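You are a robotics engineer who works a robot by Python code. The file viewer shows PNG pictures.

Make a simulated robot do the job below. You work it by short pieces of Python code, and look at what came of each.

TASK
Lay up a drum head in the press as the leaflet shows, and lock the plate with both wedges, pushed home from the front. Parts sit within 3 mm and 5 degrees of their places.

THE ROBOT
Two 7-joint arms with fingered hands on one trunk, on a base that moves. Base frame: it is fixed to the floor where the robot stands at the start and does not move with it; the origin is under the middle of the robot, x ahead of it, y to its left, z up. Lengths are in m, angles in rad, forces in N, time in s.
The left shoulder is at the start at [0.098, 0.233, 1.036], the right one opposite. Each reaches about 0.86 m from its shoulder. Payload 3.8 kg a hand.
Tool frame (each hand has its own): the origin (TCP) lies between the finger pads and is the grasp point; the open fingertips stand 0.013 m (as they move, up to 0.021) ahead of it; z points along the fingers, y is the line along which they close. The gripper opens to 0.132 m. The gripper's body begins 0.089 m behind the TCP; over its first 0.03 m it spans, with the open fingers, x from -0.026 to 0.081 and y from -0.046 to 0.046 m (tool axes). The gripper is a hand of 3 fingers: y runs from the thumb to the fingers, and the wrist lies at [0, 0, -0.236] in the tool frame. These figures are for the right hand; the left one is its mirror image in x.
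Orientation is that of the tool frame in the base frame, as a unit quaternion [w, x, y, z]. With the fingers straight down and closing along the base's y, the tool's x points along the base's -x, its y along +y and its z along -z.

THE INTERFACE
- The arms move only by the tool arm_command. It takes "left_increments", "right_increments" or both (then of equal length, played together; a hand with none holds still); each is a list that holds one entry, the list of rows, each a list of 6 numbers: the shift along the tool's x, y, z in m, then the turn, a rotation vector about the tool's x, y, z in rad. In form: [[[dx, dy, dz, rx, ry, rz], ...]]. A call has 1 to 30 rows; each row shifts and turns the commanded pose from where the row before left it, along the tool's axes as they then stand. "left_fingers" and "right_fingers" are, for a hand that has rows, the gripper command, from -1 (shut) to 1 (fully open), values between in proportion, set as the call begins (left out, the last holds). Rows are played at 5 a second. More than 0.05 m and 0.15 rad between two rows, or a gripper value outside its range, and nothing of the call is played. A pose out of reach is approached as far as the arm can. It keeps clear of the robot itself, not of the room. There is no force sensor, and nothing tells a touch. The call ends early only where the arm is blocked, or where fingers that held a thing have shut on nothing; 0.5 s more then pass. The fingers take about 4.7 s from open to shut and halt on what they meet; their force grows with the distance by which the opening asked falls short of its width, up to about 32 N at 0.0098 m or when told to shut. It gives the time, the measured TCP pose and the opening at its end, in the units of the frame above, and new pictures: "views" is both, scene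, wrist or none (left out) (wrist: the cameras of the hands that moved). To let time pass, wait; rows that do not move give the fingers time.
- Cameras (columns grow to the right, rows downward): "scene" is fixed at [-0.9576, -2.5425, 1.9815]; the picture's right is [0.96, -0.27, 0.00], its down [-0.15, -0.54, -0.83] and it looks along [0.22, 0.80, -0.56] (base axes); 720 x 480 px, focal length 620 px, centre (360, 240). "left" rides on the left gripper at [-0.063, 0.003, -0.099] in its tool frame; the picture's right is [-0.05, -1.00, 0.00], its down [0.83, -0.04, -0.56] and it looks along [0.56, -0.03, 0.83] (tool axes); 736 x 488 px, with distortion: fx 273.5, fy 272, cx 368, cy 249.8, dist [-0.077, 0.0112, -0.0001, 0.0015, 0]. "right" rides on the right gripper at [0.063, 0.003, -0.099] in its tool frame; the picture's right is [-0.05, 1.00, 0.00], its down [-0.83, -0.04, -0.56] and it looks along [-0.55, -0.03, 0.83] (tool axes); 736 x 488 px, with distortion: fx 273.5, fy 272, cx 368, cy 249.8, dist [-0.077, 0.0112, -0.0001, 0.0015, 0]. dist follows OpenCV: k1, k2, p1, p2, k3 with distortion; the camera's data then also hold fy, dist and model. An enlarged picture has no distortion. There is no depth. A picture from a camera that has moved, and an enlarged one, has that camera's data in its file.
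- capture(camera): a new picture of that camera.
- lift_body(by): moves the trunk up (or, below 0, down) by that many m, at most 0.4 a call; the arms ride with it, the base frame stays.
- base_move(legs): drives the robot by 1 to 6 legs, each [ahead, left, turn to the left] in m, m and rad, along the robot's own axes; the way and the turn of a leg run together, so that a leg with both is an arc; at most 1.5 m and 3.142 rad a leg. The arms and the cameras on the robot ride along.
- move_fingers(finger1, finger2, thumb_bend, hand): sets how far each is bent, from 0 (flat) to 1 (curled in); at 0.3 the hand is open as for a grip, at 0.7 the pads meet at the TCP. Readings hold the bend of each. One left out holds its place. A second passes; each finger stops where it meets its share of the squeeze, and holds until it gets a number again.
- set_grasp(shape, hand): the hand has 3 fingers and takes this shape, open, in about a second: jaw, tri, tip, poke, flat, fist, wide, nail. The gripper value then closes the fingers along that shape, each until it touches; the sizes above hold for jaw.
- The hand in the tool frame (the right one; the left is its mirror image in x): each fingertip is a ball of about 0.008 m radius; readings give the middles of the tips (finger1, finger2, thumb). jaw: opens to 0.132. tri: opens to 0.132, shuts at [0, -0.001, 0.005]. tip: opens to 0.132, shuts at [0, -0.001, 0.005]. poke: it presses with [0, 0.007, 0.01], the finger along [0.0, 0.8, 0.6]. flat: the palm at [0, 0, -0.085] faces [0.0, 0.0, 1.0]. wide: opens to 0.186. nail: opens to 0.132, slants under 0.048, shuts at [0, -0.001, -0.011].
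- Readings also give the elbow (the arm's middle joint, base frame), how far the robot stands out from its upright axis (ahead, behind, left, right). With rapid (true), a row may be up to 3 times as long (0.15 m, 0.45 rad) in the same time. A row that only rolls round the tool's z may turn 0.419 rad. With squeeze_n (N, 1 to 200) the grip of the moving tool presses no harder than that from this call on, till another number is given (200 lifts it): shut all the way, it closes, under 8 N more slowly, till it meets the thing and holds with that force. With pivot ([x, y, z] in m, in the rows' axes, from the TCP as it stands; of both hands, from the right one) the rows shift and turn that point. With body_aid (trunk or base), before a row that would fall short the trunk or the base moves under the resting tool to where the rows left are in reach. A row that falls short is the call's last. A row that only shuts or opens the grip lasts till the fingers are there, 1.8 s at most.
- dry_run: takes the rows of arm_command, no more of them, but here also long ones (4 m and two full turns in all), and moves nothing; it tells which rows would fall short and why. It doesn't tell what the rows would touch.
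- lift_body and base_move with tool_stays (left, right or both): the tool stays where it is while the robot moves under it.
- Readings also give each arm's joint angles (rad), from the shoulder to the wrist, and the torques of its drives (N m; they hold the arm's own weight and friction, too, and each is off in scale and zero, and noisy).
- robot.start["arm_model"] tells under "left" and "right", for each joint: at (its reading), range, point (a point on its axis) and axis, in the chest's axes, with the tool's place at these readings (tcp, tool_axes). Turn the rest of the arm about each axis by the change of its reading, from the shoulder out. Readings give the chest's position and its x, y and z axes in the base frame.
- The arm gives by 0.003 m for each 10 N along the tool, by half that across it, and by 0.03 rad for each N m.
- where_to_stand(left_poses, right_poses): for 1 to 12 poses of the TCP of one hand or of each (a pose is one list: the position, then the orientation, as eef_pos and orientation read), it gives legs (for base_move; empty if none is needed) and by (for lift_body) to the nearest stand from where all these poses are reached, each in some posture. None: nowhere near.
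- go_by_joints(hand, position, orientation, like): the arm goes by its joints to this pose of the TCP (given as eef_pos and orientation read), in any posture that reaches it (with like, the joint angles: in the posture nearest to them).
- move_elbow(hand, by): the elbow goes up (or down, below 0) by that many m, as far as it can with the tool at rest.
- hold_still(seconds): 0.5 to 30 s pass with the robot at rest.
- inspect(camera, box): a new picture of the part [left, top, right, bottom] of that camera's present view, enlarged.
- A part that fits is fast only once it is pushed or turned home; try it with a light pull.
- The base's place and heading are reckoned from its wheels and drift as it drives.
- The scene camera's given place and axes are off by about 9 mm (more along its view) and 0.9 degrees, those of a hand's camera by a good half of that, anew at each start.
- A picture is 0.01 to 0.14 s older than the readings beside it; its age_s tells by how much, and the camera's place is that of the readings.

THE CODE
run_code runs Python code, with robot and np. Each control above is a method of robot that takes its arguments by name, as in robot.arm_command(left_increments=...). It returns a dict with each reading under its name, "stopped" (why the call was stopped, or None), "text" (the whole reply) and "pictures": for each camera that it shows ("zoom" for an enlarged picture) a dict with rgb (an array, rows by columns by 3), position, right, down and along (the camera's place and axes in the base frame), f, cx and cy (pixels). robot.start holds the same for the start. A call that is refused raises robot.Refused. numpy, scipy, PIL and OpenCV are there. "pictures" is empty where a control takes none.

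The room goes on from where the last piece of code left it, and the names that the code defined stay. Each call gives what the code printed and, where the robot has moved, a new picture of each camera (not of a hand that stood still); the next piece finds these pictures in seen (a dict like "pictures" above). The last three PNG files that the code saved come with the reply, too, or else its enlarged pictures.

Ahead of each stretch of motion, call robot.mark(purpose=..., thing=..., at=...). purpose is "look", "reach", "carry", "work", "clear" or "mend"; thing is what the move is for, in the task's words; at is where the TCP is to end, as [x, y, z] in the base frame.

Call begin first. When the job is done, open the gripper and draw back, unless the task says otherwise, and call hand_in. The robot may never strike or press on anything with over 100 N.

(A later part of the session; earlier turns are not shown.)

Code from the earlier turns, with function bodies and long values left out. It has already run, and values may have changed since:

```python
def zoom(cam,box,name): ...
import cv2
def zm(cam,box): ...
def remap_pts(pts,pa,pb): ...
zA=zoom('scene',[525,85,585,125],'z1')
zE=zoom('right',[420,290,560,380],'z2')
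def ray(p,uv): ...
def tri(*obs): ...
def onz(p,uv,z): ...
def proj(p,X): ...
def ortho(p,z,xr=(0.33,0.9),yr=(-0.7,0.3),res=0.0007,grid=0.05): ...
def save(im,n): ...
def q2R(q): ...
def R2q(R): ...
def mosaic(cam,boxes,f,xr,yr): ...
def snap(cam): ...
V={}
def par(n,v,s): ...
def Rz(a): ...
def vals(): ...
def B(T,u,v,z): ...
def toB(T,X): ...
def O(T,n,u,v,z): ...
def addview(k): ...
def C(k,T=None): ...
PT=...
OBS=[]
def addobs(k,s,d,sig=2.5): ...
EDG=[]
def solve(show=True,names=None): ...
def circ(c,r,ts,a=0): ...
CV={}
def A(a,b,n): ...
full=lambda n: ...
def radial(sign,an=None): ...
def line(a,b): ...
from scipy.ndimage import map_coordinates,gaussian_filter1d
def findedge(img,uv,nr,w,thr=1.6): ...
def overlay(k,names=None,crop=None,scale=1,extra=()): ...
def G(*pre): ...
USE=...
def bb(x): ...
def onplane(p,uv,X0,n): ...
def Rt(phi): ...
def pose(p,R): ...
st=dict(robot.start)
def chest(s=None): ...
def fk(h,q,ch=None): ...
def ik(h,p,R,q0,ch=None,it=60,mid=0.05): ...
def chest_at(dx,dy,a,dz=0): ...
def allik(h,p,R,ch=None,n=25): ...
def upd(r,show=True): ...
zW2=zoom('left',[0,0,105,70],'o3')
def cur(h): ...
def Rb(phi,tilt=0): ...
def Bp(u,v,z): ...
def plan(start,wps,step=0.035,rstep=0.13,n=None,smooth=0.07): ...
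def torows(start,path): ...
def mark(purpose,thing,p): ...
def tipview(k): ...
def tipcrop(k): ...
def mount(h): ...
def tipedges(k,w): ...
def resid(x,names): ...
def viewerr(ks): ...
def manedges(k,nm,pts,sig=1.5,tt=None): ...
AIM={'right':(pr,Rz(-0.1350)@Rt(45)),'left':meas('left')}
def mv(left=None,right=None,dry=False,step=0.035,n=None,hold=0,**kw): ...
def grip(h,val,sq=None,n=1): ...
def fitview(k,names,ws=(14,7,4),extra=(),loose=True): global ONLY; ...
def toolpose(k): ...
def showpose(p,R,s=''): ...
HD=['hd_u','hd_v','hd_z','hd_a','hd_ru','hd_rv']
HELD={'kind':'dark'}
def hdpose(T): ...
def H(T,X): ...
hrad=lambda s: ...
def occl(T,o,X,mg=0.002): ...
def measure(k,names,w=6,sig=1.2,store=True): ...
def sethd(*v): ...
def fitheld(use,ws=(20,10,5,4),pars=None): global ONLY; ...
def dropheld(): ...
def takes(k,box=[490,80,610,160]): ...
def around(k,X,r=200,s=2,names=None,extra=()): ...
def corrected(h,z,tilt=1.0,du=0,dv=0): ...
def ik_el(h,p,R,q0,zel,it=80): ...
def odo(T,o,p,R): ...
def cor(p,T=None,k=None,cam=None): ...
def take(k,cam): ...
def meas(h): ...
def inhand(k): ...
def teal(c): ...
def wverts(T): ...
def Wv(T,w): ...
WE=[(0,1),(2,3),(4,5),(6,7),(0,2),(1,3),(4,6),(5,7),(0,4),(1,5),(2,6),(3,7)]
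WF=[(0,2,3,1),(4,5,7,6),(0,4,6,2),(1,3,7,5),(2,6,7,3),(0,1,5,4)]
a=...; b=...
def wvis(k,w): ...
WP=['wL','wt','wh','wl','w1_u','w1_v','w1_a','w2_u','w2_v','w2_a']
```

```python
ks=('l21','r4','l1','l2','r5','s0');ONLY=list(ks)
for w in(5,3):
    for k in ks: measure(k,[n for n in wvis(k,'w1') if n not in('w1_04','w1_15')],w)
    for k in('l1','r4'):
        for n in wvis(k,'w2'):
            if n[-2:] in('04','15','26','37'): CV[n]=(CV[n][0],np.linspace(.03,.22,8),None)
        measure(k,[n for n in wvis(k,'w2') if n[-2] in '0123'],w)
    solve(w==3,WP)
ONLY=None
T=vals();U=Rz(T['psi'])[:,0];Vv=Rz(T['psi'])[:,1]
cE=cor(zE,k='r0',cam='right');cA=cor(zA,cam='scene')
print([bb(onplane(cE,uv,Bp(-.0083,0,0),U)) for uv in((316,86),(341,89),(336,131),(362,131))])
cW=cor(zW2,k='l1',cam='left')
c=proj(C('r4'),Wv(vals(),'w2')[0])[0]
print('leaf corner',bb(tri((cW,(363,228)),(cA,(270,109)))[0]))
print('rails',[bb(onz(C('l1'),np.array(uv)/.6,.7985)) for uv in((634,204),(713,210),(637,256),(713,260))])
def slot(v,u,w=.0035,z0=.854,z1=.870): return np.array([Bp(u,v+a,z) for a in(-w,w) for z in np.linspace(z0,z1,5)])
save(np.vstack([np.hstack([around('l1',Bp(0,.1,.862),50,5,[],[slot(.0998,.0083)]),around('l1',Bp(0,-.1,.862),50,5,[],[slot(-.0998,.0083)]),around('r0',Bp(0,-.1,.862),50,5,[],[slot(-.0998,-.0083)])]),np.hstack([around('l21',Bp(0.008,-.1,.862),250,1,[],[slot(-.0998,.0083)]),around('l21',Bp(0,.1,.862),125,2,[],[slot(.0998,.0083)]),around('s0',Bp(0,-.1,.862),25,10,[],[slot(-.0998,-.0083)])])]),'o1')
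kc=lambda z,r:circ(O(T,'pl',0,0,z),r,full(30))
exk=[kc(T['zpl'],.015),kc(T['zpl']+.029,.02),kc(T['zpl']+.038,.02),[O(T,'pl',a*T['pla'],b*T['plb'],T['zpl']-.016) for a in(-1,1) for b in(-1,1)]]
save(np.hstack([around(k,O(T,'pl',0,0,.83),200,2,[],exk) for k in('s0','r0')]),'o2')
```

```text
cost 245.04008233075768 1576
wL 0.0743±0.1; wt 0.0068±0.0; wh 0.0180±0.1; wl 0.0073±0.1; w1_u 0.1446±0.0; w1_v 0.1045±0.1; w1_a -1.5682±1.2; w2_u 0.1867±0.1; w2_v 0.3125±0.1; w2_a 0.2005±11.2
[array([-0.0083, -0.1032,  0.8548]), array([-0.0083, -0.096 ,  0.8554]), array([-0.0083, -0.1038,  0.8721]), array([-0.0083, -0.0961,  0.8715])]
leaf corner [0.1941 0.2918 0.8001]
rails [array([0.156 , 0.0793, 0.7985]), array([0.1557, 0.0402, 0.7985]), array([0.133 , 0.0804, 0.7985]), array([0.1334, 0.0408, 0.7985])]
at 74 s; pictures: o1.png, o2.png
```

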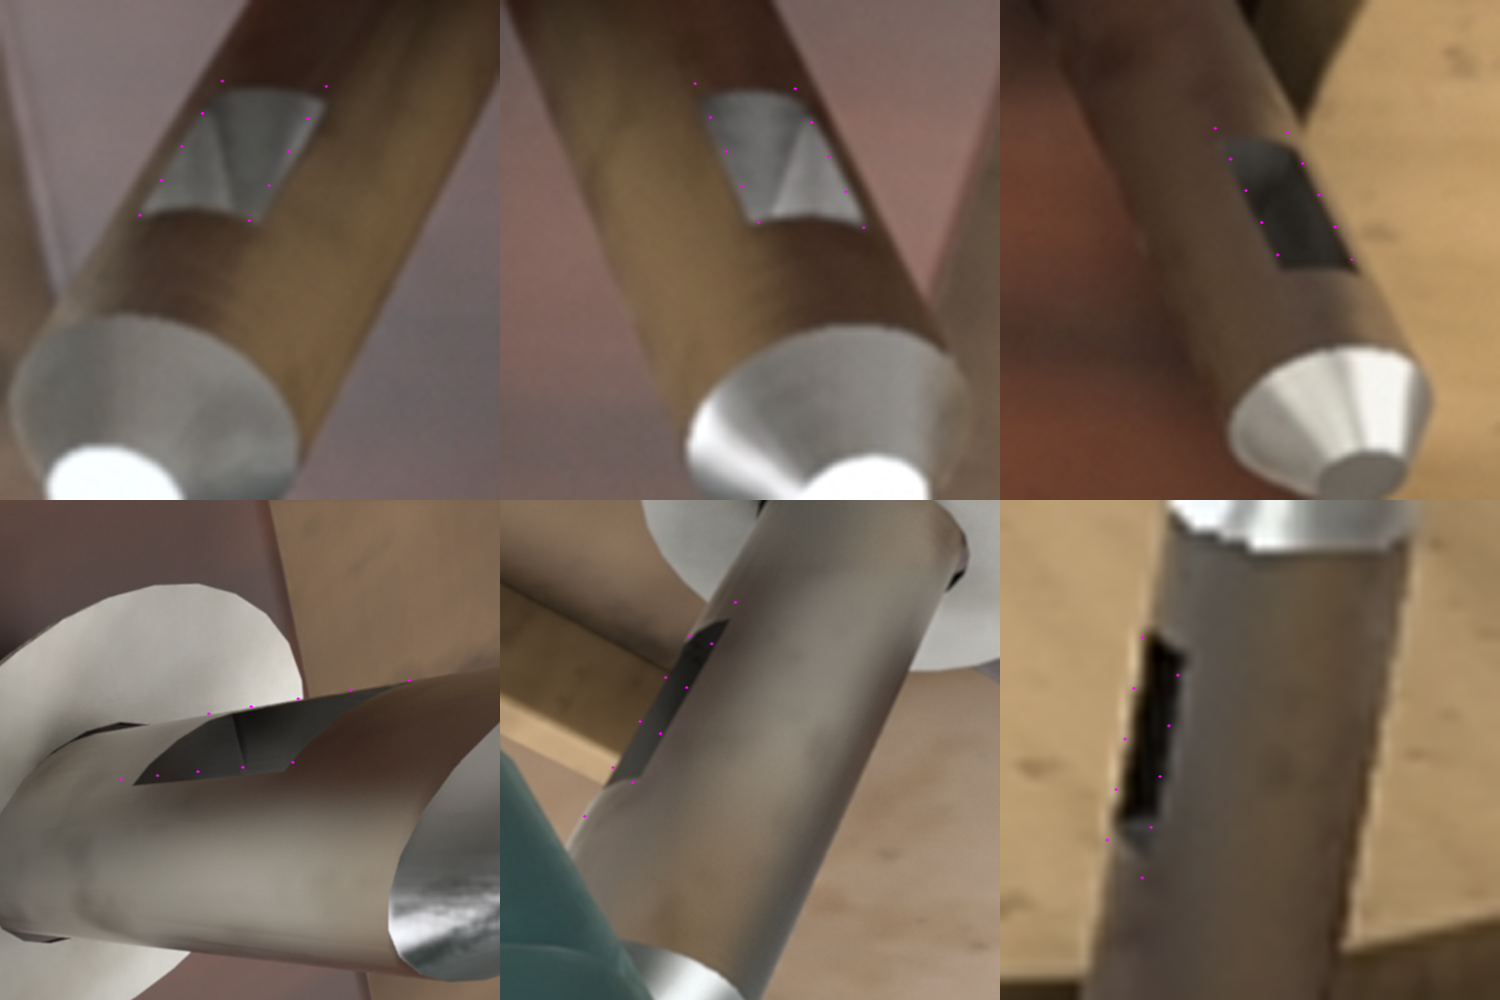

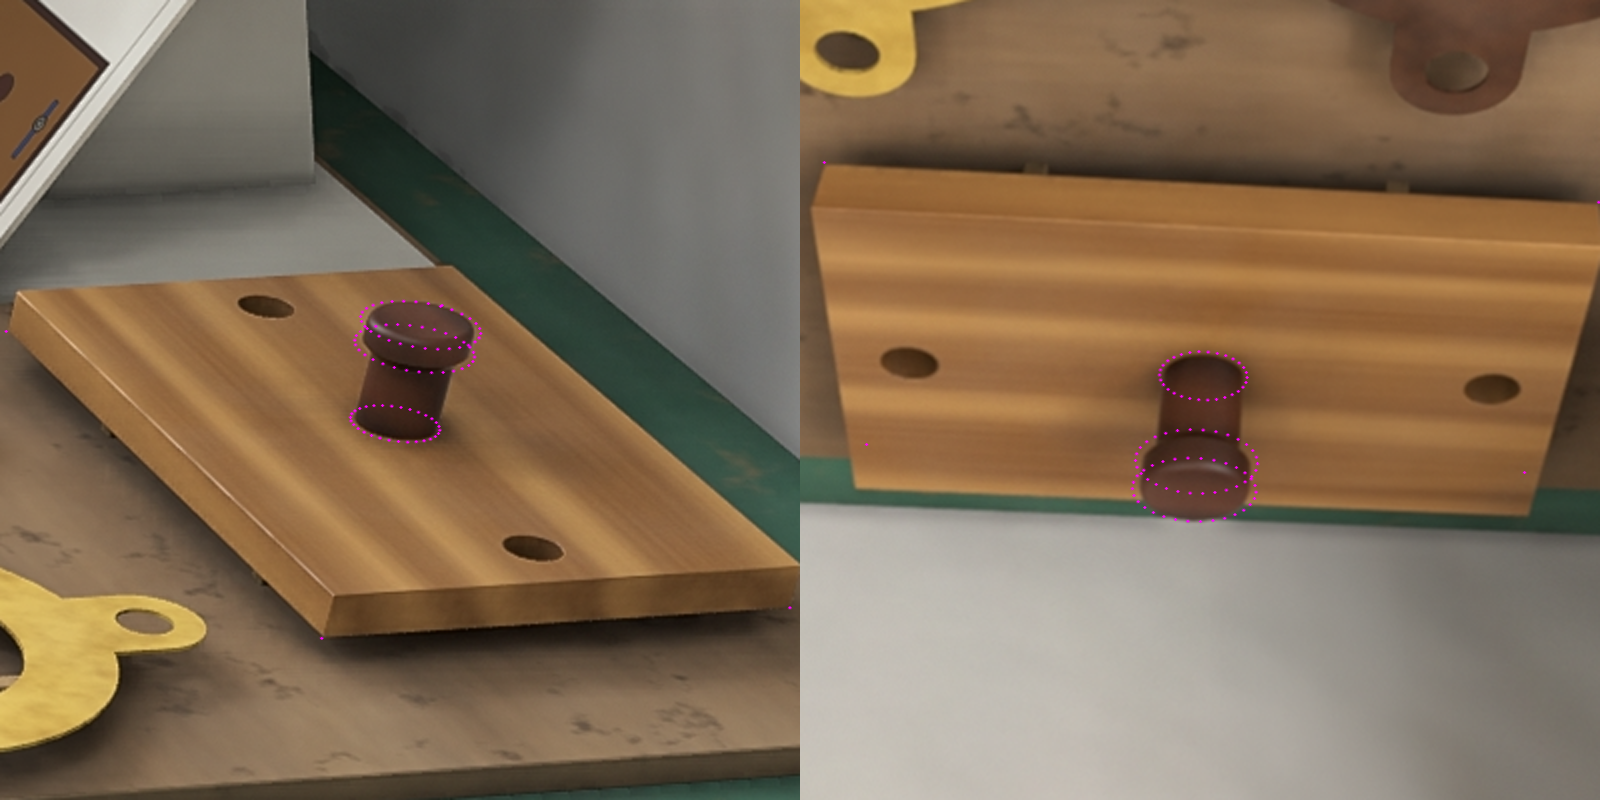

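```python
T=vals();AIM['left']=(toolpose('l21')[0],AIM['left'][1])
gw=Bp(T['w1_u'],T['w1_v']-.015,.812)
mark('reach','wedge',gw)
wp=[(Bp(0,0,.925),Rb(-46),.022),(Bp(.07,.06,.93),Rb(-70),.015)]
mv(left=[(Bp(0,0,.875),Rb(-45),.025)])
mv(left=wp+[(Bp(.125,.085,.92),Rb(-90),.015)],left_fingers=.026/.093-1,n=17)
```

```text
stopped: None clock 74.7
left B [ 0.0023 -0.0026  0.8749] yaw-ps -44.77 z [ 0.0044  0.0006 -1.    ] w 0.1771 [0.08, 0.08, 0.0] q [2.011, 1.054, -1.094, 2.096, -1.389, 1.705, -0.836]
right B [ 0.0328 -0.4149  0.8037] yaw-ps 134.62 z [-0.0057 -0.0044 -1.    ] w 0.1767 [0.07, 0.08, 0.0] q [1.794, 1.635, -1.258, 2.077, -1.452, 1.431, 0.091]
base [0.0936, -0.1824, -0.14] chest [0.1444, -0.1897, 1.026]
left 3 rows; err mm [ 1.5 -0.2 -0.1] mrad [ 0.6 -4.4  6. ] elbow [-0.0426  0.2922  1.0645] tips [[-0.0123, 0.097, -0.0087], [0.0119, 0.0964, -0.0091], [-0.0005, -0.0972, -0.0124]]
stopped: None clock 78.4
left B [0.1284 0.0842 0.9182] yaw-ps -90.01 z [-0.0068 -0.0047 -1.    ] w 0.0264 [0.63, 0.62, 0.62] q [2.035, 1.127, -1.079, 1.611, -1.422, 1.812, -2.162]
right B [ 0.0329 -0.4149  0.8036] yaw-ps 134.62 z [-0.0057 -0.0044 -1.    ] w 0.1767 [0.07, 0.08, 0.0] q [1.792, 1.634, -1.26, 2.077, -1.454, 1.428, 0.091]
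base [0.0936, -0.1824, -0.14] chest [0.145, -0.1902, 1.027]
left 17 rows; err mm [ 2.5  1.8 -1.8] mrad [-4.7  6.8  1.8] elbow [-0.0561  0.3078  1.0806] tips [[-0.0112, 0.0214, 0.0055], [0.0121, 0.0206, 0.0047], [0.0, -0.0224, 0.004]]
at 78 s; pictures: scene, left
```

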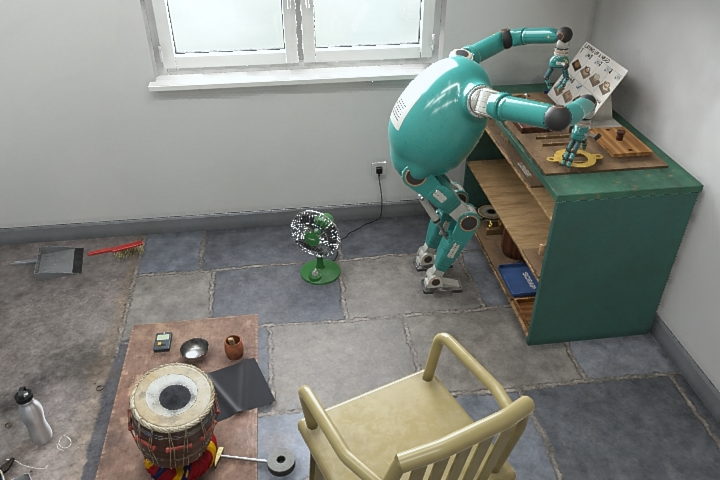

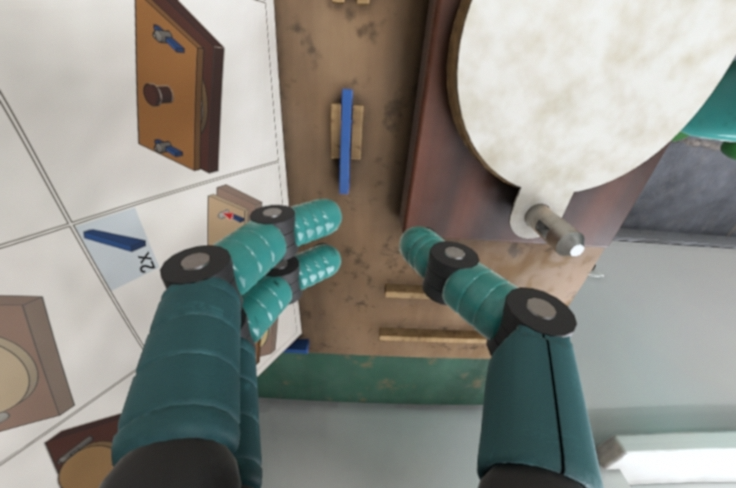

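```python
HELD['kind']=None
take('l22','left');fitview('l22',wvis('l22','w1')+G('topL','coneL','press_l','mat_l','hd_o'),(8,5,4));showpose(*toolpose('l22'));showpose(*meas('left'));dropheld()
AIM['left']=(toolpose('l22')[0],AIM['left'][1])
mv(left=[(gw+[0,0,.04],Rb(-90),.025),(gw+[0,0,.001],Rb(-90),.01)])
take('l23','left');fitview('l23',[n for n in wvis('l23','w1') if n[-2:] not in('04','15')]+G('press_l','mat_l','hd_o','hd_lL'),(14,8,4));showpose(*toolpose('l23'));showpose(*meas('left'));dropheld();print(bb(gw))
save(overlay('l23',USE['l23'],None,.55),'o1')
```

```text
[0.1256 0.0862 0.9194] yaw -89.64 z [-0.0065 -0.0053 -1.    ]
 [0.1275 0.0868 0.9182] yaw -89.90 z [-0.0068 -0.0047 -1.    ]
stopped: None clock 80.5
left B [0.1464 0.0865 0.8134] yaw-ps -90.01 z [-0.0039 -0.0045 -1.    ] w 0.0265 [0.63, 0.62, 0.62] q [1.861, 1.087, -1.136, 1.602, -1.566, 1.634, -2.203]
right B [ 0.0328 -0.4149  0.8037] yaw-ps 134.62 z [-0.0057 -0.0044 -1.    ] w 0.1767 [0.07, 0.08, 0.0] q [1.792, 1.634, -1.26, 2.077, -1.454, 1.428, 0.091]
base [0.0936, -0.1824, -0.14] chest [0.145, -0.1902, 1.027]
left 9 rows; err mm [ 0.8 -0.4  0.4] mrad [-4.5  3.9  1.8] elbow [-0.051   0.3084  1.0294] tips [[-0.0112, 0.0214, 0.0055], [0.0121, 0.0206, 0.0047], [0.0, -0.0224, 0.004]]
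 [0.144  0.0897 0.8132] yaw -89.92 z [-0.0066 -0.0038 -1.    ]
 [0.1454 0.0892 0.8134] yaw -89.90 z [-0.0039 -0.0045 -1.    ]
[0.1446 0.0895 0.812 ]
at 81 s; pictures: scene, left, o1.png
```

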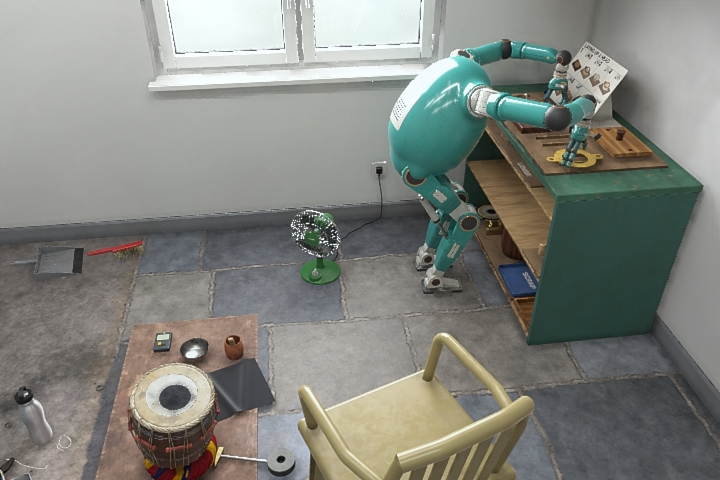

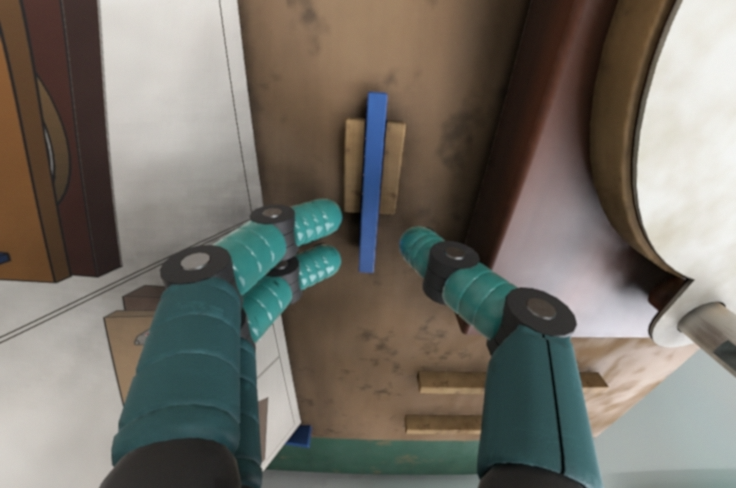

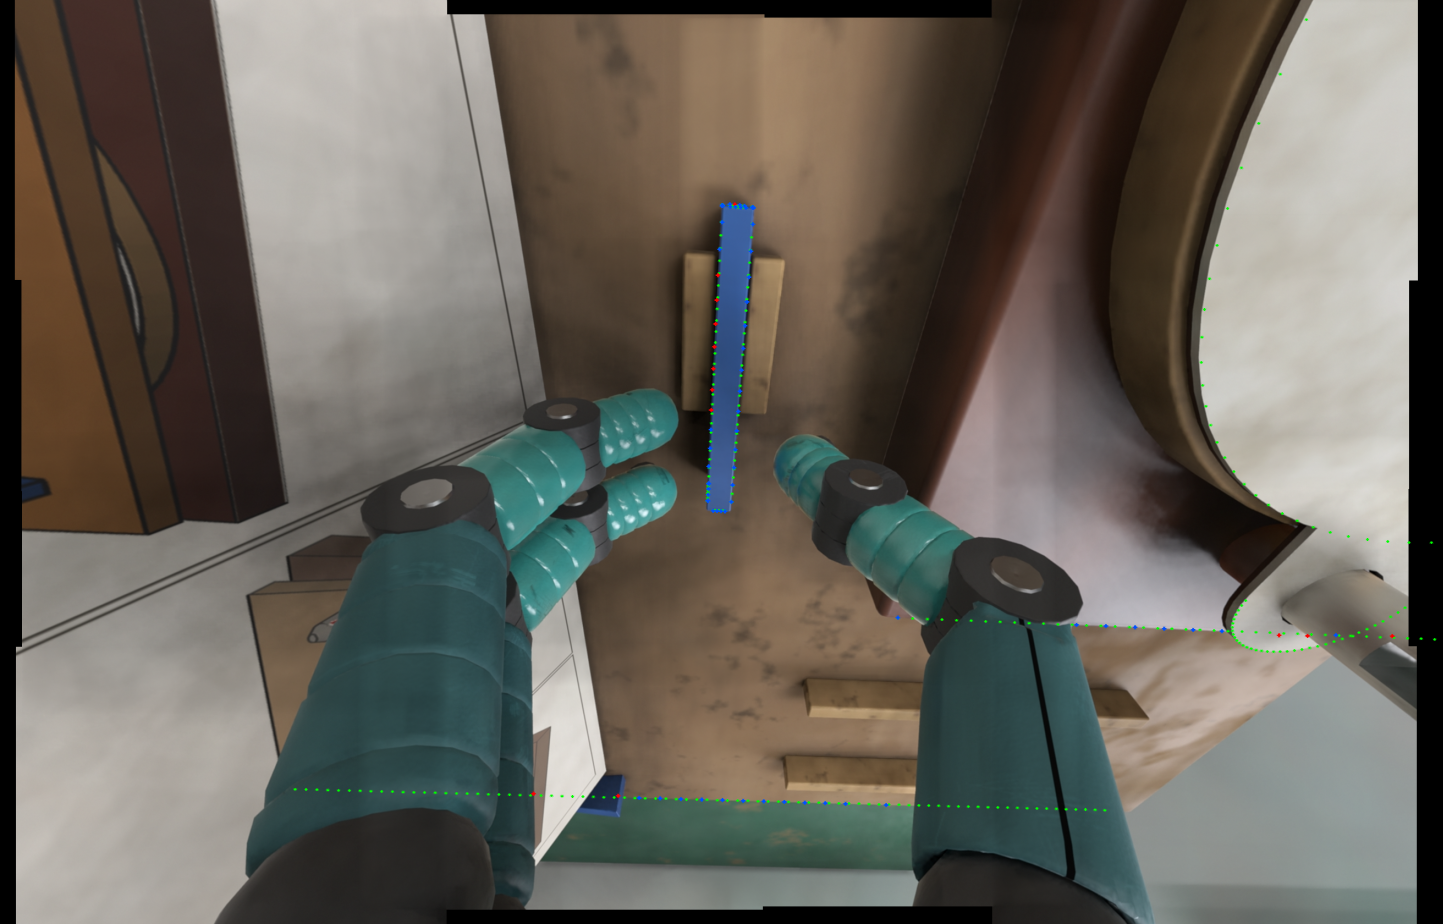

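```python
AIM['left']=(toolpose('l23')[0],AIM['left'][1])
mv(left=[(gw+[0,0,-.0009],Rb(-90))],left_fingers=.02/.093-1)
grip('left',-1,20,3)
take('l24','left')
save(overlay('l24',wvis('l24','w1'),(900,300,1800,1100),1.2),'o1')
```

```text
stopped: None clock 81.4
left B [0.1472 0.0863 0.811 ] yaw-ps -90.01 z [-0.0055 -0.0032 -1.    ] w 0.0205 [0.67, 0.66, 0.65] q [1.859, 1.084, -1.138, 1.599, -1.567, 1.632, -2.206]
right B [ 0.0328 -0.4149  0.8037] yaw-ps 134.62 z [-0.0057 -0.0044 -1.    ] w 0.1767 [0.07, 0.08, 0.0] q [1.792, 1.634, -1.26, 2.077, -1.454, 1.428, 0.091]
base [0.0936, -0.1824, -0.14] chest [0.145, -0.1902, 1.027]
left 2 rows; err mm [ 1.7 -0.5 -0.1] mrad [-3.2  5.5  1.8] elbow [-0.0509  0.3088  1.0284] tips [[-0.0132, 0.0154, 0.0042], [0.0121, 0.0153, 0.0045], [-0.0003, -0.0138, 0.0016]]
grip None 82.9 0.0032 [0.67, 0.69, 0.7] [[-0.0122, 0.0127, 0.0061], [0.0117, 0.0096, 0.0049], [-0.0006, -0.0085, 0.0032]] [0.1477 0.0862 0.8122]
at 83 s; pictures: scene, left, o1.png
```

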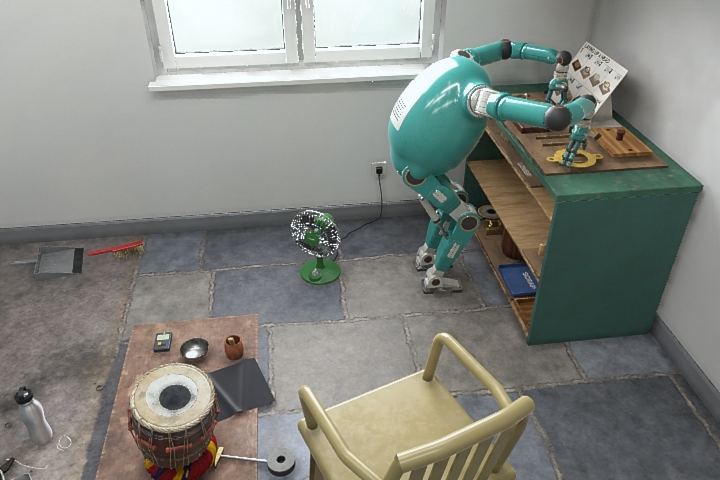

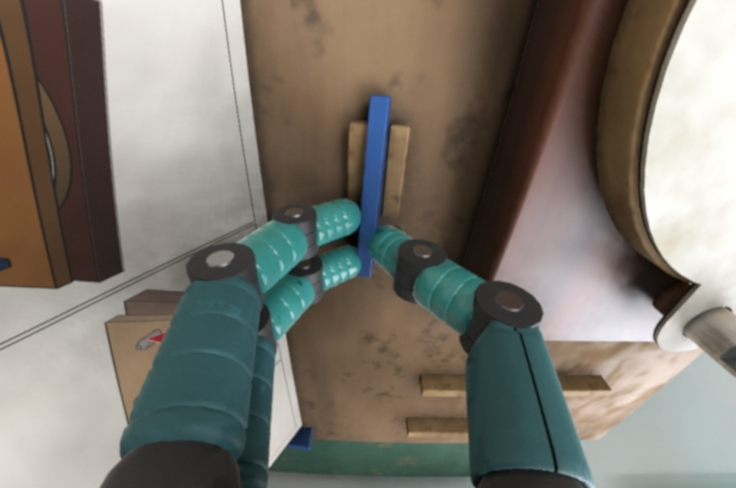

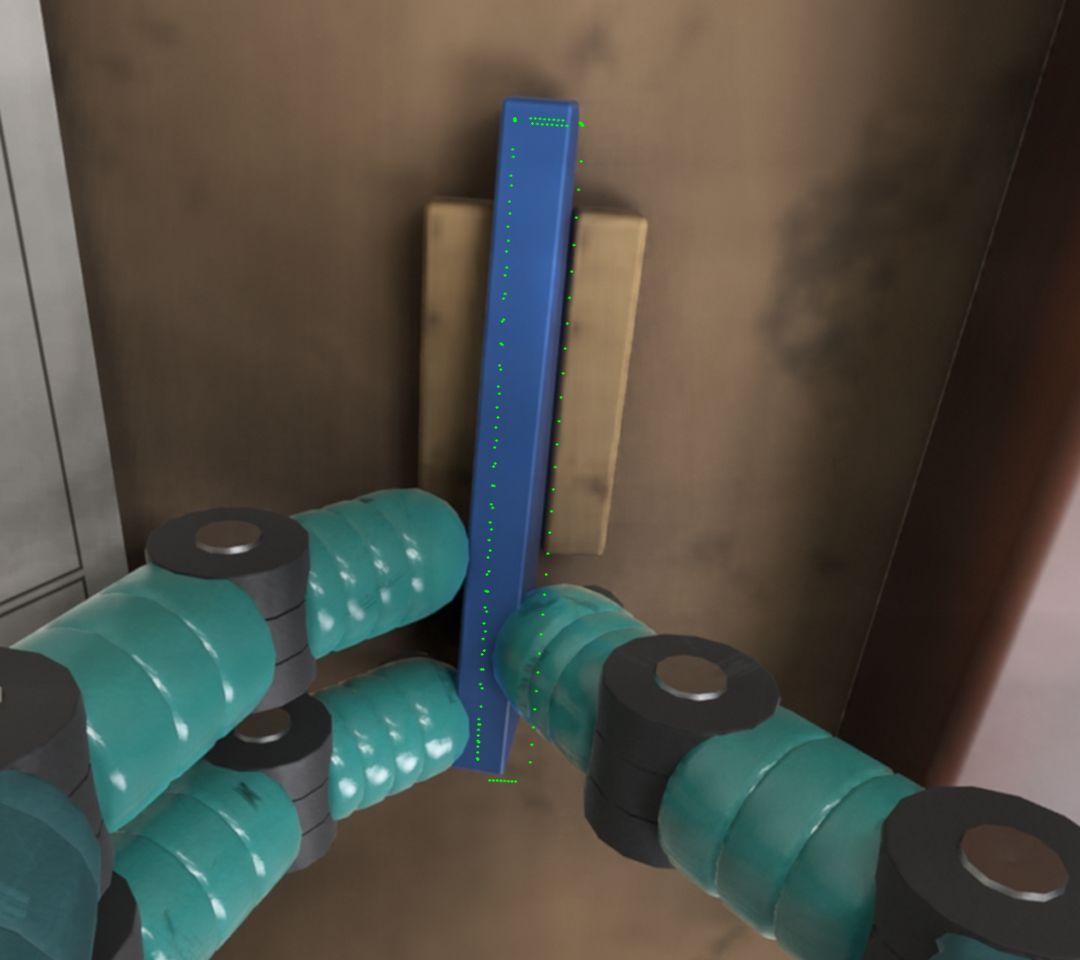

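```python
def blue(c): return (c[...,2]>c[...,1]*1.25+3)&(c[...,2]>c[...,0]*1.5)
def wsil(k,w):
    X=Wv(vals(),w);o=C(k)['position'];c=X.mean(0);cnt={}
    for f in WF:
        n=np.cross(X[f[1]]-X[f[0]],X[f[2]]-X[f[0]]);n*=np.sign(n@(X[f[0]]-c))
        if n@(o-X[f[0]])>0:
            for i in range(4): e=f'{w}_{min(f[i],f[i-1])}{max(f[i],f[i-1])}';cnt[e]=cnt.get(e,0)+1
    return [e for e in cnt if cnt[e]==1],[e for e in cnt if cnt[e]==2]
def wmeasure(k,w,win,inner=True):
    T=vals();c=C(k);img=V[k]['rgb'];sil,inn=wsil(k,w);ce=proj(c,Wv(T,w)).mean(0);res=[];ss=np.arange(-win-5,win+7,.25);H_,W_=img.shape[:2]
    for nm in sil+(inn if inner else []):
        fn,ts,_=CV[nm];uv=proj(c,fn(T,ts));tg=proj(c,fn(T,ts+1e-3))-uv
        if np.linalg.norm(tg[0])<0.008: continue
        tg/=np.linalg.norm(tg,axis=1,keepdims=True);nr=np.c_[-tg[:,1],tg[:,0]];nr*=np.sign(((uv-ce)*nr).sum(1))[:,None];out=uv.copy();ok=np.zeros(len(ts),bool)
        for j,(p,n) in enumerate(zip(uv,nr)):
            q=p+ss[None,:,None]*n+np.arange(-1,2)[:,None,None]*tg[j]-.5
            if q.min()<1 or q[...,0].max()>W_-2 or q[...,1].max()>H_-2: continue
            pr=cv2.remap(img,q[...,0].astype(np.float32),q[...,1].astype(np.float32),cv2.INTER_LINEAR).astype(float).mean(0);b=blue(pr)
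            if nm in sil:
                tr=np.where(b[:-1]&~b[1:])[0];tr=tr[(tr>12)&(tr<len(ss)-22)]
                if not len(tr): continue
                i=tr[np.argmin(abs(ss[tr]))];o_=pr[i+16];
                if o_[0]<o_[1]*0.92 or b[i+4:i+20].any() or (o_.max()<75 and o_[0]<o_[2]*1.15): continue
                m=pr[i-12:i+20,2]-pr[i-12:i+20,0];hf=(m[:6].mean()+m[-5:].mean())/2;i2=np.argmax(m<hf);out[j]=p+(ss[i-12+i2]-.125)*n;ok[j]=True
            else:
                g=np.abs(gaussian_filter1d(pr.sum(1),4,order=1));bb_=np.convolve(b,np.ones(21),'same')>=21;g=g*bb_*(abs(ss)<=win)
                if g.max()>0.8: out[j]=p+ss[np.argmax(g)]*n;ok[j]=True
        if ok.sum()>=2: res.append((k,nm,fn,ts[ok],out[ok],nr[ok],1.0 if nm in sil else 2.5))
    EDG[:]=[e for e in EDG if not(e[0]==k and e[1].startswith(w))]+res
def fitwedge(ks,ws=(25,12,6,4),pars=None,w='hw',more=()):
    global ONLY
    ONLY=list(ks)
    try:
        for win in ws:
            for k in ks: wmeasure(k,w,win if V[k]['cam']!='scene' else min(win,8))
            solve(win==ws[-1],(pars or HD)+list(more))
    finally: ONLY=None
def wshow(k,r=330,s=1.2,w='hw',extra=()): return around(k,Wv(vals(),w).mean(0),r,s,wvis(k,w),extra)
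def winhand(k):
    p,R=toolpose(k);q,Q=hdpose(vals());h=V[k]['cam']
    print('wedge in hand',R.T@(q-p),'axis',R.T@Q[:,0],'up',R.T@Q[:,2]);print('tips in wedge frame',np.round((p+np.array(V[k]['st'][h+'_fingertips'])@R.T-q)@Q,4).tolist())
fitview('l24',G('press_l','mat_l','hd_o','hd_lL'),(8,4));dropheld();showpose(*toolpose('l24'))
sethd(.1446,.103,.7942,-np.pi/2,0,.2)
fitwedge(['l24']);winhand('l24')
save(wshow('l24',330,1.6),'o1')
```

```text
[0.1482 0.0869 0.811 ] yaw -89.97 z [ 0.0002  0.0009 -1.    ]
cost 8.233379581087812 73
hd_u 0.1464±0.1; hd_v 0.1025±0.1; hd_z 0.7944±0.3; hd_a -1.5673±2.4; hd_ru -0.0022±16.0; hd_rv 0.2282±7.8
wedge in hand [ 0.0156 -0.0017  0.0166] axis [-1.      0.0031 -0.0023] up [ 0.0029  0.2264 -0.974 ]
tips in wedge frame [[0.0279, 0.0116, 0.0134], [0.004, 0.0084, 0.014], [0.0162, -0.0097, 0.0115]]
at 83 s; pictures: o1.png
```

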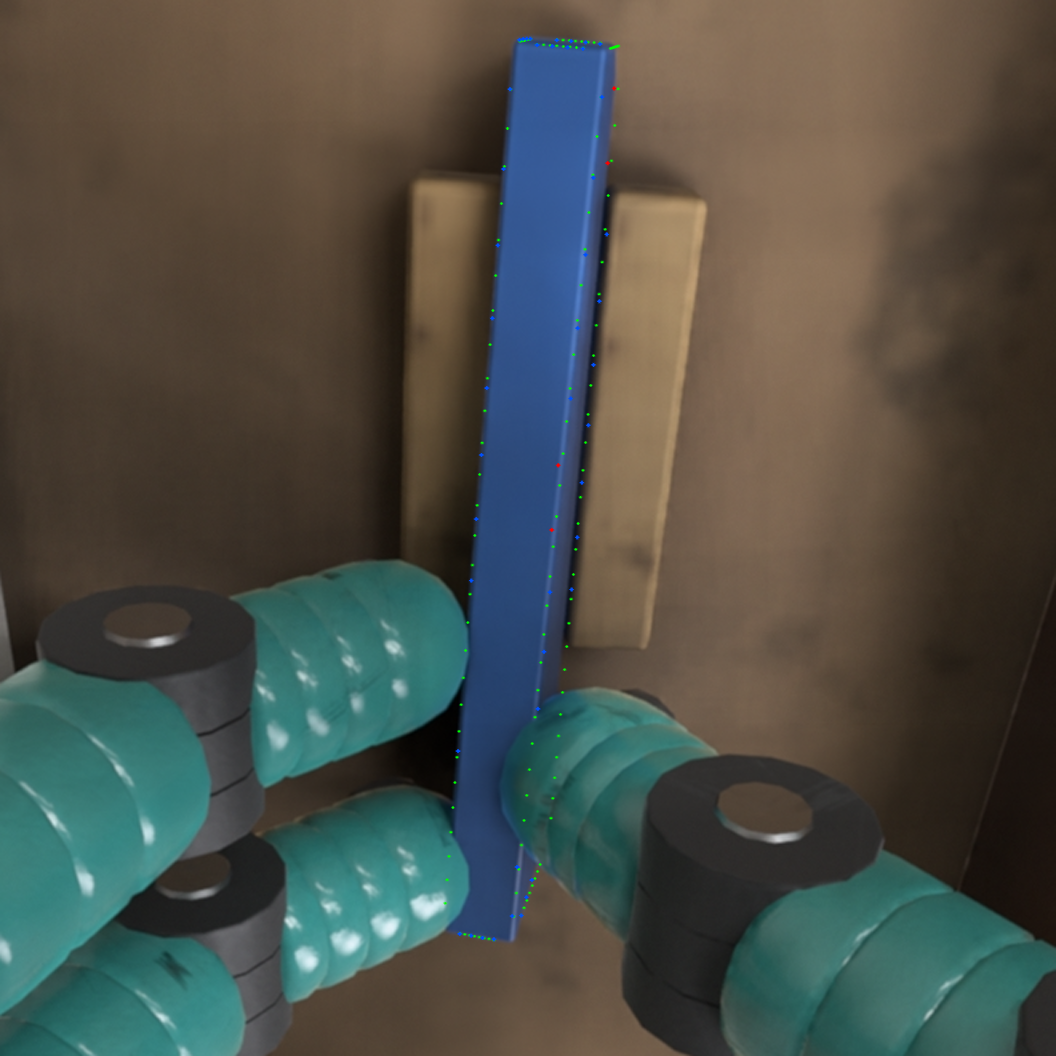

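```python
dropheld();mark('carry','wedge',Bp(-.03,.22,.93))
a,Ra=AIM['left']
mv(left=[(a+[0,0,.004],Ra,.001),(a+[0,0,.016],Ra,.005)])
take('l25','left');sethd(0,0,.8405,0,0,0);fitview('l25',G('press_l','mat_l','hd_o','hd_lL'),(12,8,4));dropheld();showpose(*toolpose('l25'))
sethd(.1446,.103,.809,-np.pi/2,0,.2)
fitwedge(['l25'],(40,20,10,6,4));winhand('l25')
save(wshow('l25',330,1.6),'o1');dropheld()
```

```text
stopped: None clock 85.0
left B [0.1471 0.0852 0.8279] yaw-ps -89.85 z [-0.0039 -0.0045 -1.    ] w 0.0033 [0.69, 0.69, 0.7] q [1.908, 1.096, -1.157, 1.595, -1.531, 1.646, -2.204]
right B [ 0.0329 -0.4148  0.8038] yaw-ps 134.62 z [-0.0057 -0.0044 -1.    ] w 0.1767 [0.07, 0.08, 0.0] q [1.796, 1.635, -1.258, 2.077, -1.452, 1.431, 0.091]
base [0.0936, -0.1824, -0.14] chest [0.1442, -0.1906, 1.0255]
left 9 rows; err mm [ 1.6 -1.7  0.8] mrad [-4.5  3.9  4.6] elbow [-0.0515  0.3068  1.0386] tips [[-0.0126, 0.0102, 0.0049], [0.0117, 0.0096, 0.0049], [-0.0006, -0.0085, 0.0032]]
 [0.1479 0.0902 0.8265] yaw -89.99 z [-0.0037 -0.0015 -1.    ]
cost 4.731468250843971 78
hd_u 0.1468±0.1; hd_v 0.1059±0.1; hd_z 0.8100±0.3; hd_a -1.5655±1.8; hd_ru 0.0055±16.3; hd_rv 0.1781±6.7
wedge in hand [ 0.0157 -0.0011  0.0165] axis [-1.      0.0046  0.0078] up [-0.0069  0.1735 -0.9848]
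tips in wedge frame [[0.0282, 0.0089, 0.0135], [0.0039, 0.0085, 0.0133], [0.0162, -0.0097, 0.0119]]
at 85 s; pictures: scene, left, o1.png
```

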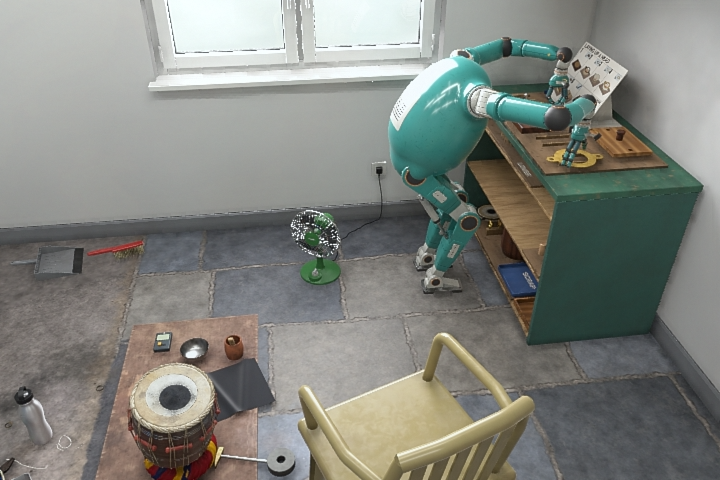

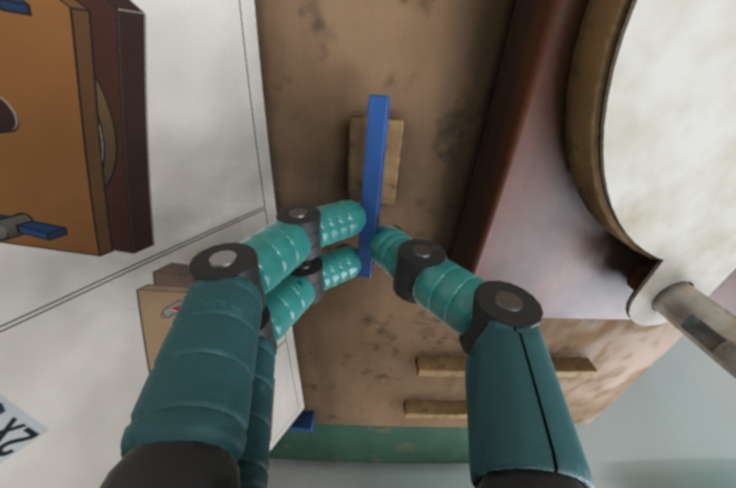

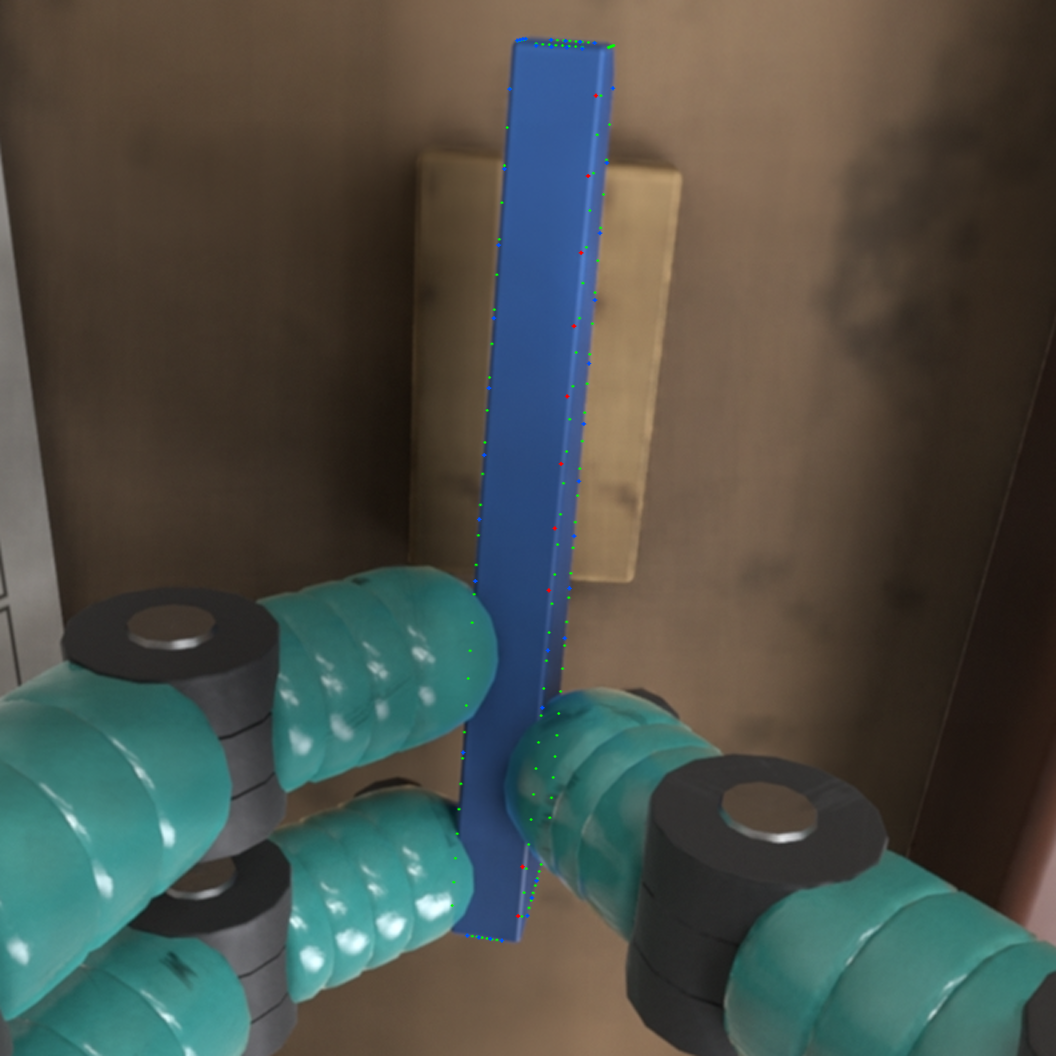

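```python
T=vals();gy=O(T,'yel',0,0,.7992)
mv(left=[(Bp(.135,.10,.92),Rb(-80),.03),(Bp(-.025,.215,.93),Rb(0),.025)])
mark('reach','yellow ring',gy)
mv(right=[(gy,AIM['right'][1],.004)],right_fingers=.85)
grip('right',-1,20,4)
mark('carry','yellow ring',Bp(0,0,.845))
mv(right=[(gy+[0,0,.005],AIM['right'][1],.002),(gy+[0,0,.017],AIM['right'][1],.004)])
HELD['kind']='yel'
if not st['stopped']:
    take('r26','right');sethd(*bb(gy)[:2],.823,np.pi/2,0,0);fitheld({'r26':G('hd_','mat_f','mat_r')},(20,10,5,4));inhand('r26');dropheld()
else: grip('right',.9)
zoom('scene',[535,120,625,180],'o1');
```

```text
stopped: None clock 88.7
left B [-0.0237  0.2124  0.9303] yaw-ps -0.33 z [ 0.004   0.0003 -1.    ] w 0.0031 [0.69, 0.69, 0.7] q [1.957, 1.791, -1.033, 2.183, -1.175, 1.7, -0.654]
right B [ 0.0328 -0.4149  0.8037] yaw-ps 134.62 z [-0.0057 -0.0044 -1.    ] w 0.1767 [0.07, 0.08, 0.0] q [1.794, 1.635, -1.258, 2.077, -1.452, 1.431, 0.091]
base [0.0936, -0.1824, -0.14] chest [0.1442, -0.1906, 1.0256]
left 16 rows; err mm [ 0.1 -0.3  0.3] mrad [ 0.3 -4.  -3.8] elbow [-0.2226  0.428   1.114 ] tips [[-0.0126, 0.0102, 0.0049], [0.0117, 0.0096, 0.0049], [0.0005, -0.0077, 0.0041]]
stopped: None clock 89.5
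left B [-0.0239  0.212   0.93  ] yaw-ps -0.44 z [ 0.0039  0.0022 -1.    ] w 0.0031 [0.69, 0.69, 0.7] q [1.957, 1.789, -1.033, 2.183, -1.175, 1.702, -0.654]
right B [ 0.0318 -0.4152  0.7977] yaw-ps 134.62 z [-0.0057 -0.0044 -1.    ] w 0.171 [0.1, 0.11, 0.0] q [1.784, 1.632, -1.262, 2.077, -1.463, 1.421, 0.093]
base [0.0936, -0.1824, -0.14] chest [0.1442, -0.1906, 1.0256]
right 3 rows; err mm [ 0.7 -1.5 -1.5] mrad [-1.2  1.7 -3.5] elbow [-0.178  -0.6187  1.0776] tips [[0.0109, 0.0952, -0.0081], [-0.0119, 0.0937, -0.0078], [-0.0003, -0.0948, -0.0085]]
grip None 91.1 0.1581 [0.17, 0.17, 0.14] [[0.0123, 0.0883, -0.0045], [-0.0121, 0.088, -0.0026], [-0.0006, -0.0863, -0.003]] [ 0.0315 -0.4165  0.7997]
stopped: None clock 93.0
left B [-0.0239  0.212   0.9301] yaw-ps -0.44 z [ 0.0039  0.0022 -1.    ] w 0.0027 [0.69, 0.69, 0.7] q [1.957, 1.789, -1.033, 2.183, -1.175, 1.702, -0.654]
right B [ 0.0322 -0.4167  0.816 ] yaw-ps 134.62 z [-0.0057 -0.0044 -1.    ] w 0.1578 [0.17, 0.17, 0.15] q [1.808, 1.642, -1.237, 2.072, -1.429, 1.461, 0.084]
base [0.0936, -0.1824, -0.14] chest [0.1442, -0.1906, 1.0256]
right 8 rows; err mm [ 1.1 -3.  -0.2] mrad [-1.2  1.7 -3.5] elbow [-0.1815 -0.6208  1.0832] tips [[0.0123, 0.0883, -0.0045], [-0.0121, 0.088, -0.0026], [0.0, -0.086, -0.0021]]
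cost 16.202324844105924 126
hd_u 0.0302±1.3; hd_v -0.4133±1.5; hd_z 0.8239±0.9; hd_a 1.5693±2.7; hd_ru -0.0099±2.0; hd_rv -0.0080±2.8
in hand [-0.0003  0.0018 -0.0074] normal [-0.0135  0.0034 -0.9999] axis [-0.7071  0.707   0.012 ]
at 93 s; pictures: scene, right, left, o1.png
```

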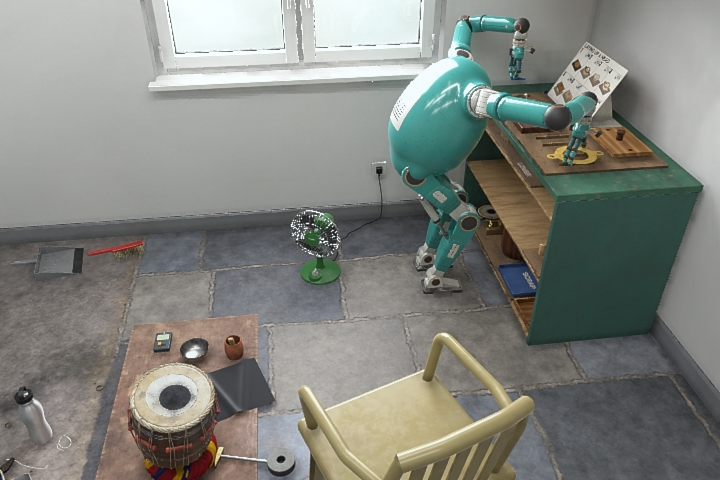

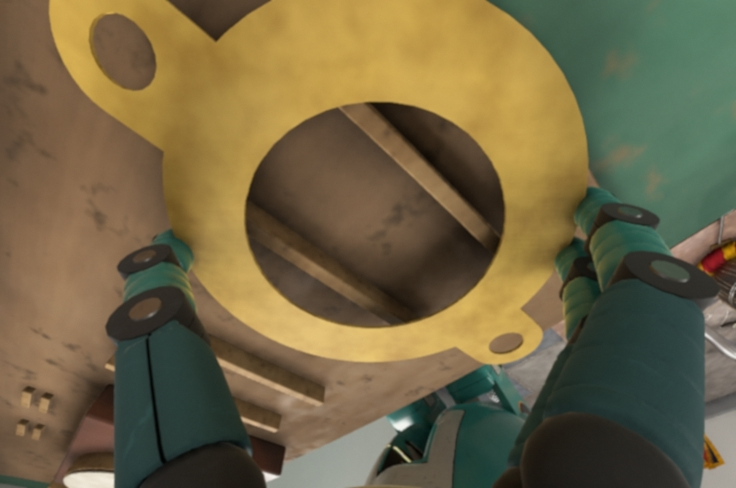

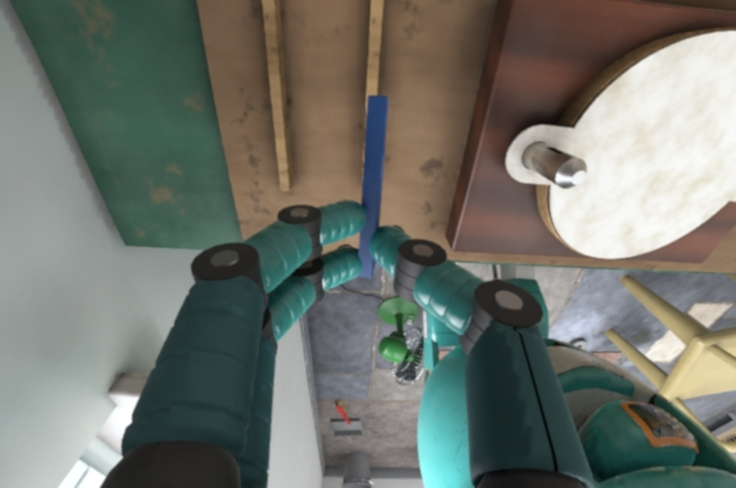

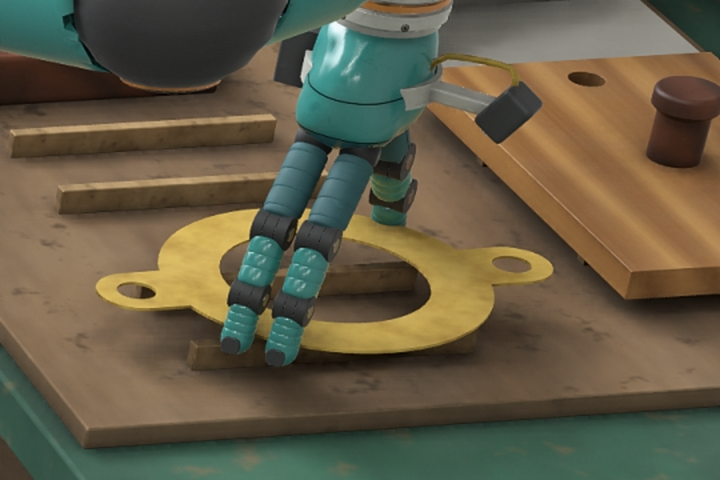

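```python
tp=Bp(0,0,.891)-Rb(45)[:,1]*.0018
wp=[(Bp(.03,-.39,.88),Rb(130),.016),(Bp(.02,-.27,.917),Rb(105),.022),(Bp(0,-.02,.914),Rb(48),.022),(tp,Rb(45),.012)]
mv(right=wp,dry=True)
mv(right=wp)
if not st['stopped']:
    take('r27','right');take('l27','left');sethd(0,0,.898,0,0,0)
    fitheld({'r27':G('hd_','topR','coneR','press_b','press_r','mat_l'),'l27':G('hd_','topL','coneL','mat_f','mat_l','press_f')},(24,12,6,4));inhand('r27')
    save(overlay('r27',USE['r27'],None,.55),'o1');save(overlay('l27',USE['l27'],(1000,0,2624,1100),.8),'o2');dropheld()
else: grip('right',0.9)
```

```text
26 every row is in reach
right fingertips at the last pose, as now bent (base frame): [[0.466, -0.082, 0.894], [0.485, -0.067, 0.893], [0.581, -0.213, 0.892]]
stopped: None clock 98.5
left B [-0.0238  0.2121  0.93  ] yaw-ps -0.44 z [ 0.0039  0.0022 -1.    ] w 0.0027 [0.69, 0.69, 0.7] q [1.957, 1.789, -1.033, 2.183, -1.175, 1.702, -0.654]
right B [ 0.0037 -0.0052  0.8893] yaw-ps 45.00 z [ 0.0009 -0.0018 -1.    ] w 0.1581 [0.18, 0.18, 0.14] q [2.354, 0.511, -1.363, 1.607, -1.306, 1.559, 2.395]
base [0.0936, -0.1824, -0.14] chest [0.1442, -0.1905, 1.0255]
right 26 rows; err mm [ 1.6 -1.6 -1.7] mrad [-1.8 -0.9  1.9] elbow [-0.0136 -0.3034  1.1236] tips [[0.0114, 0.0872, -0.0039], [-0.0119, 0.0872, -0.003], [0.0002, -0.0856, -0.0037]]
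cost 42.122706604836736 182
hd_u 0.0021±0.1; hd_v -0.0017±0.2; hd_z 0.8985±0.2; hd_a 0.0003±1.1; hd_ru -0.0142±0.9; hd_rv 0.0207±1.8
in hand [-0.0002  0.0027 -0.0092] normal [-0.0278 -0.0065 -0.9996] axis [-0.7046  0.7095  0.015 ]
at 99 s; pictures: scene, right, o1.png, o2.png
```

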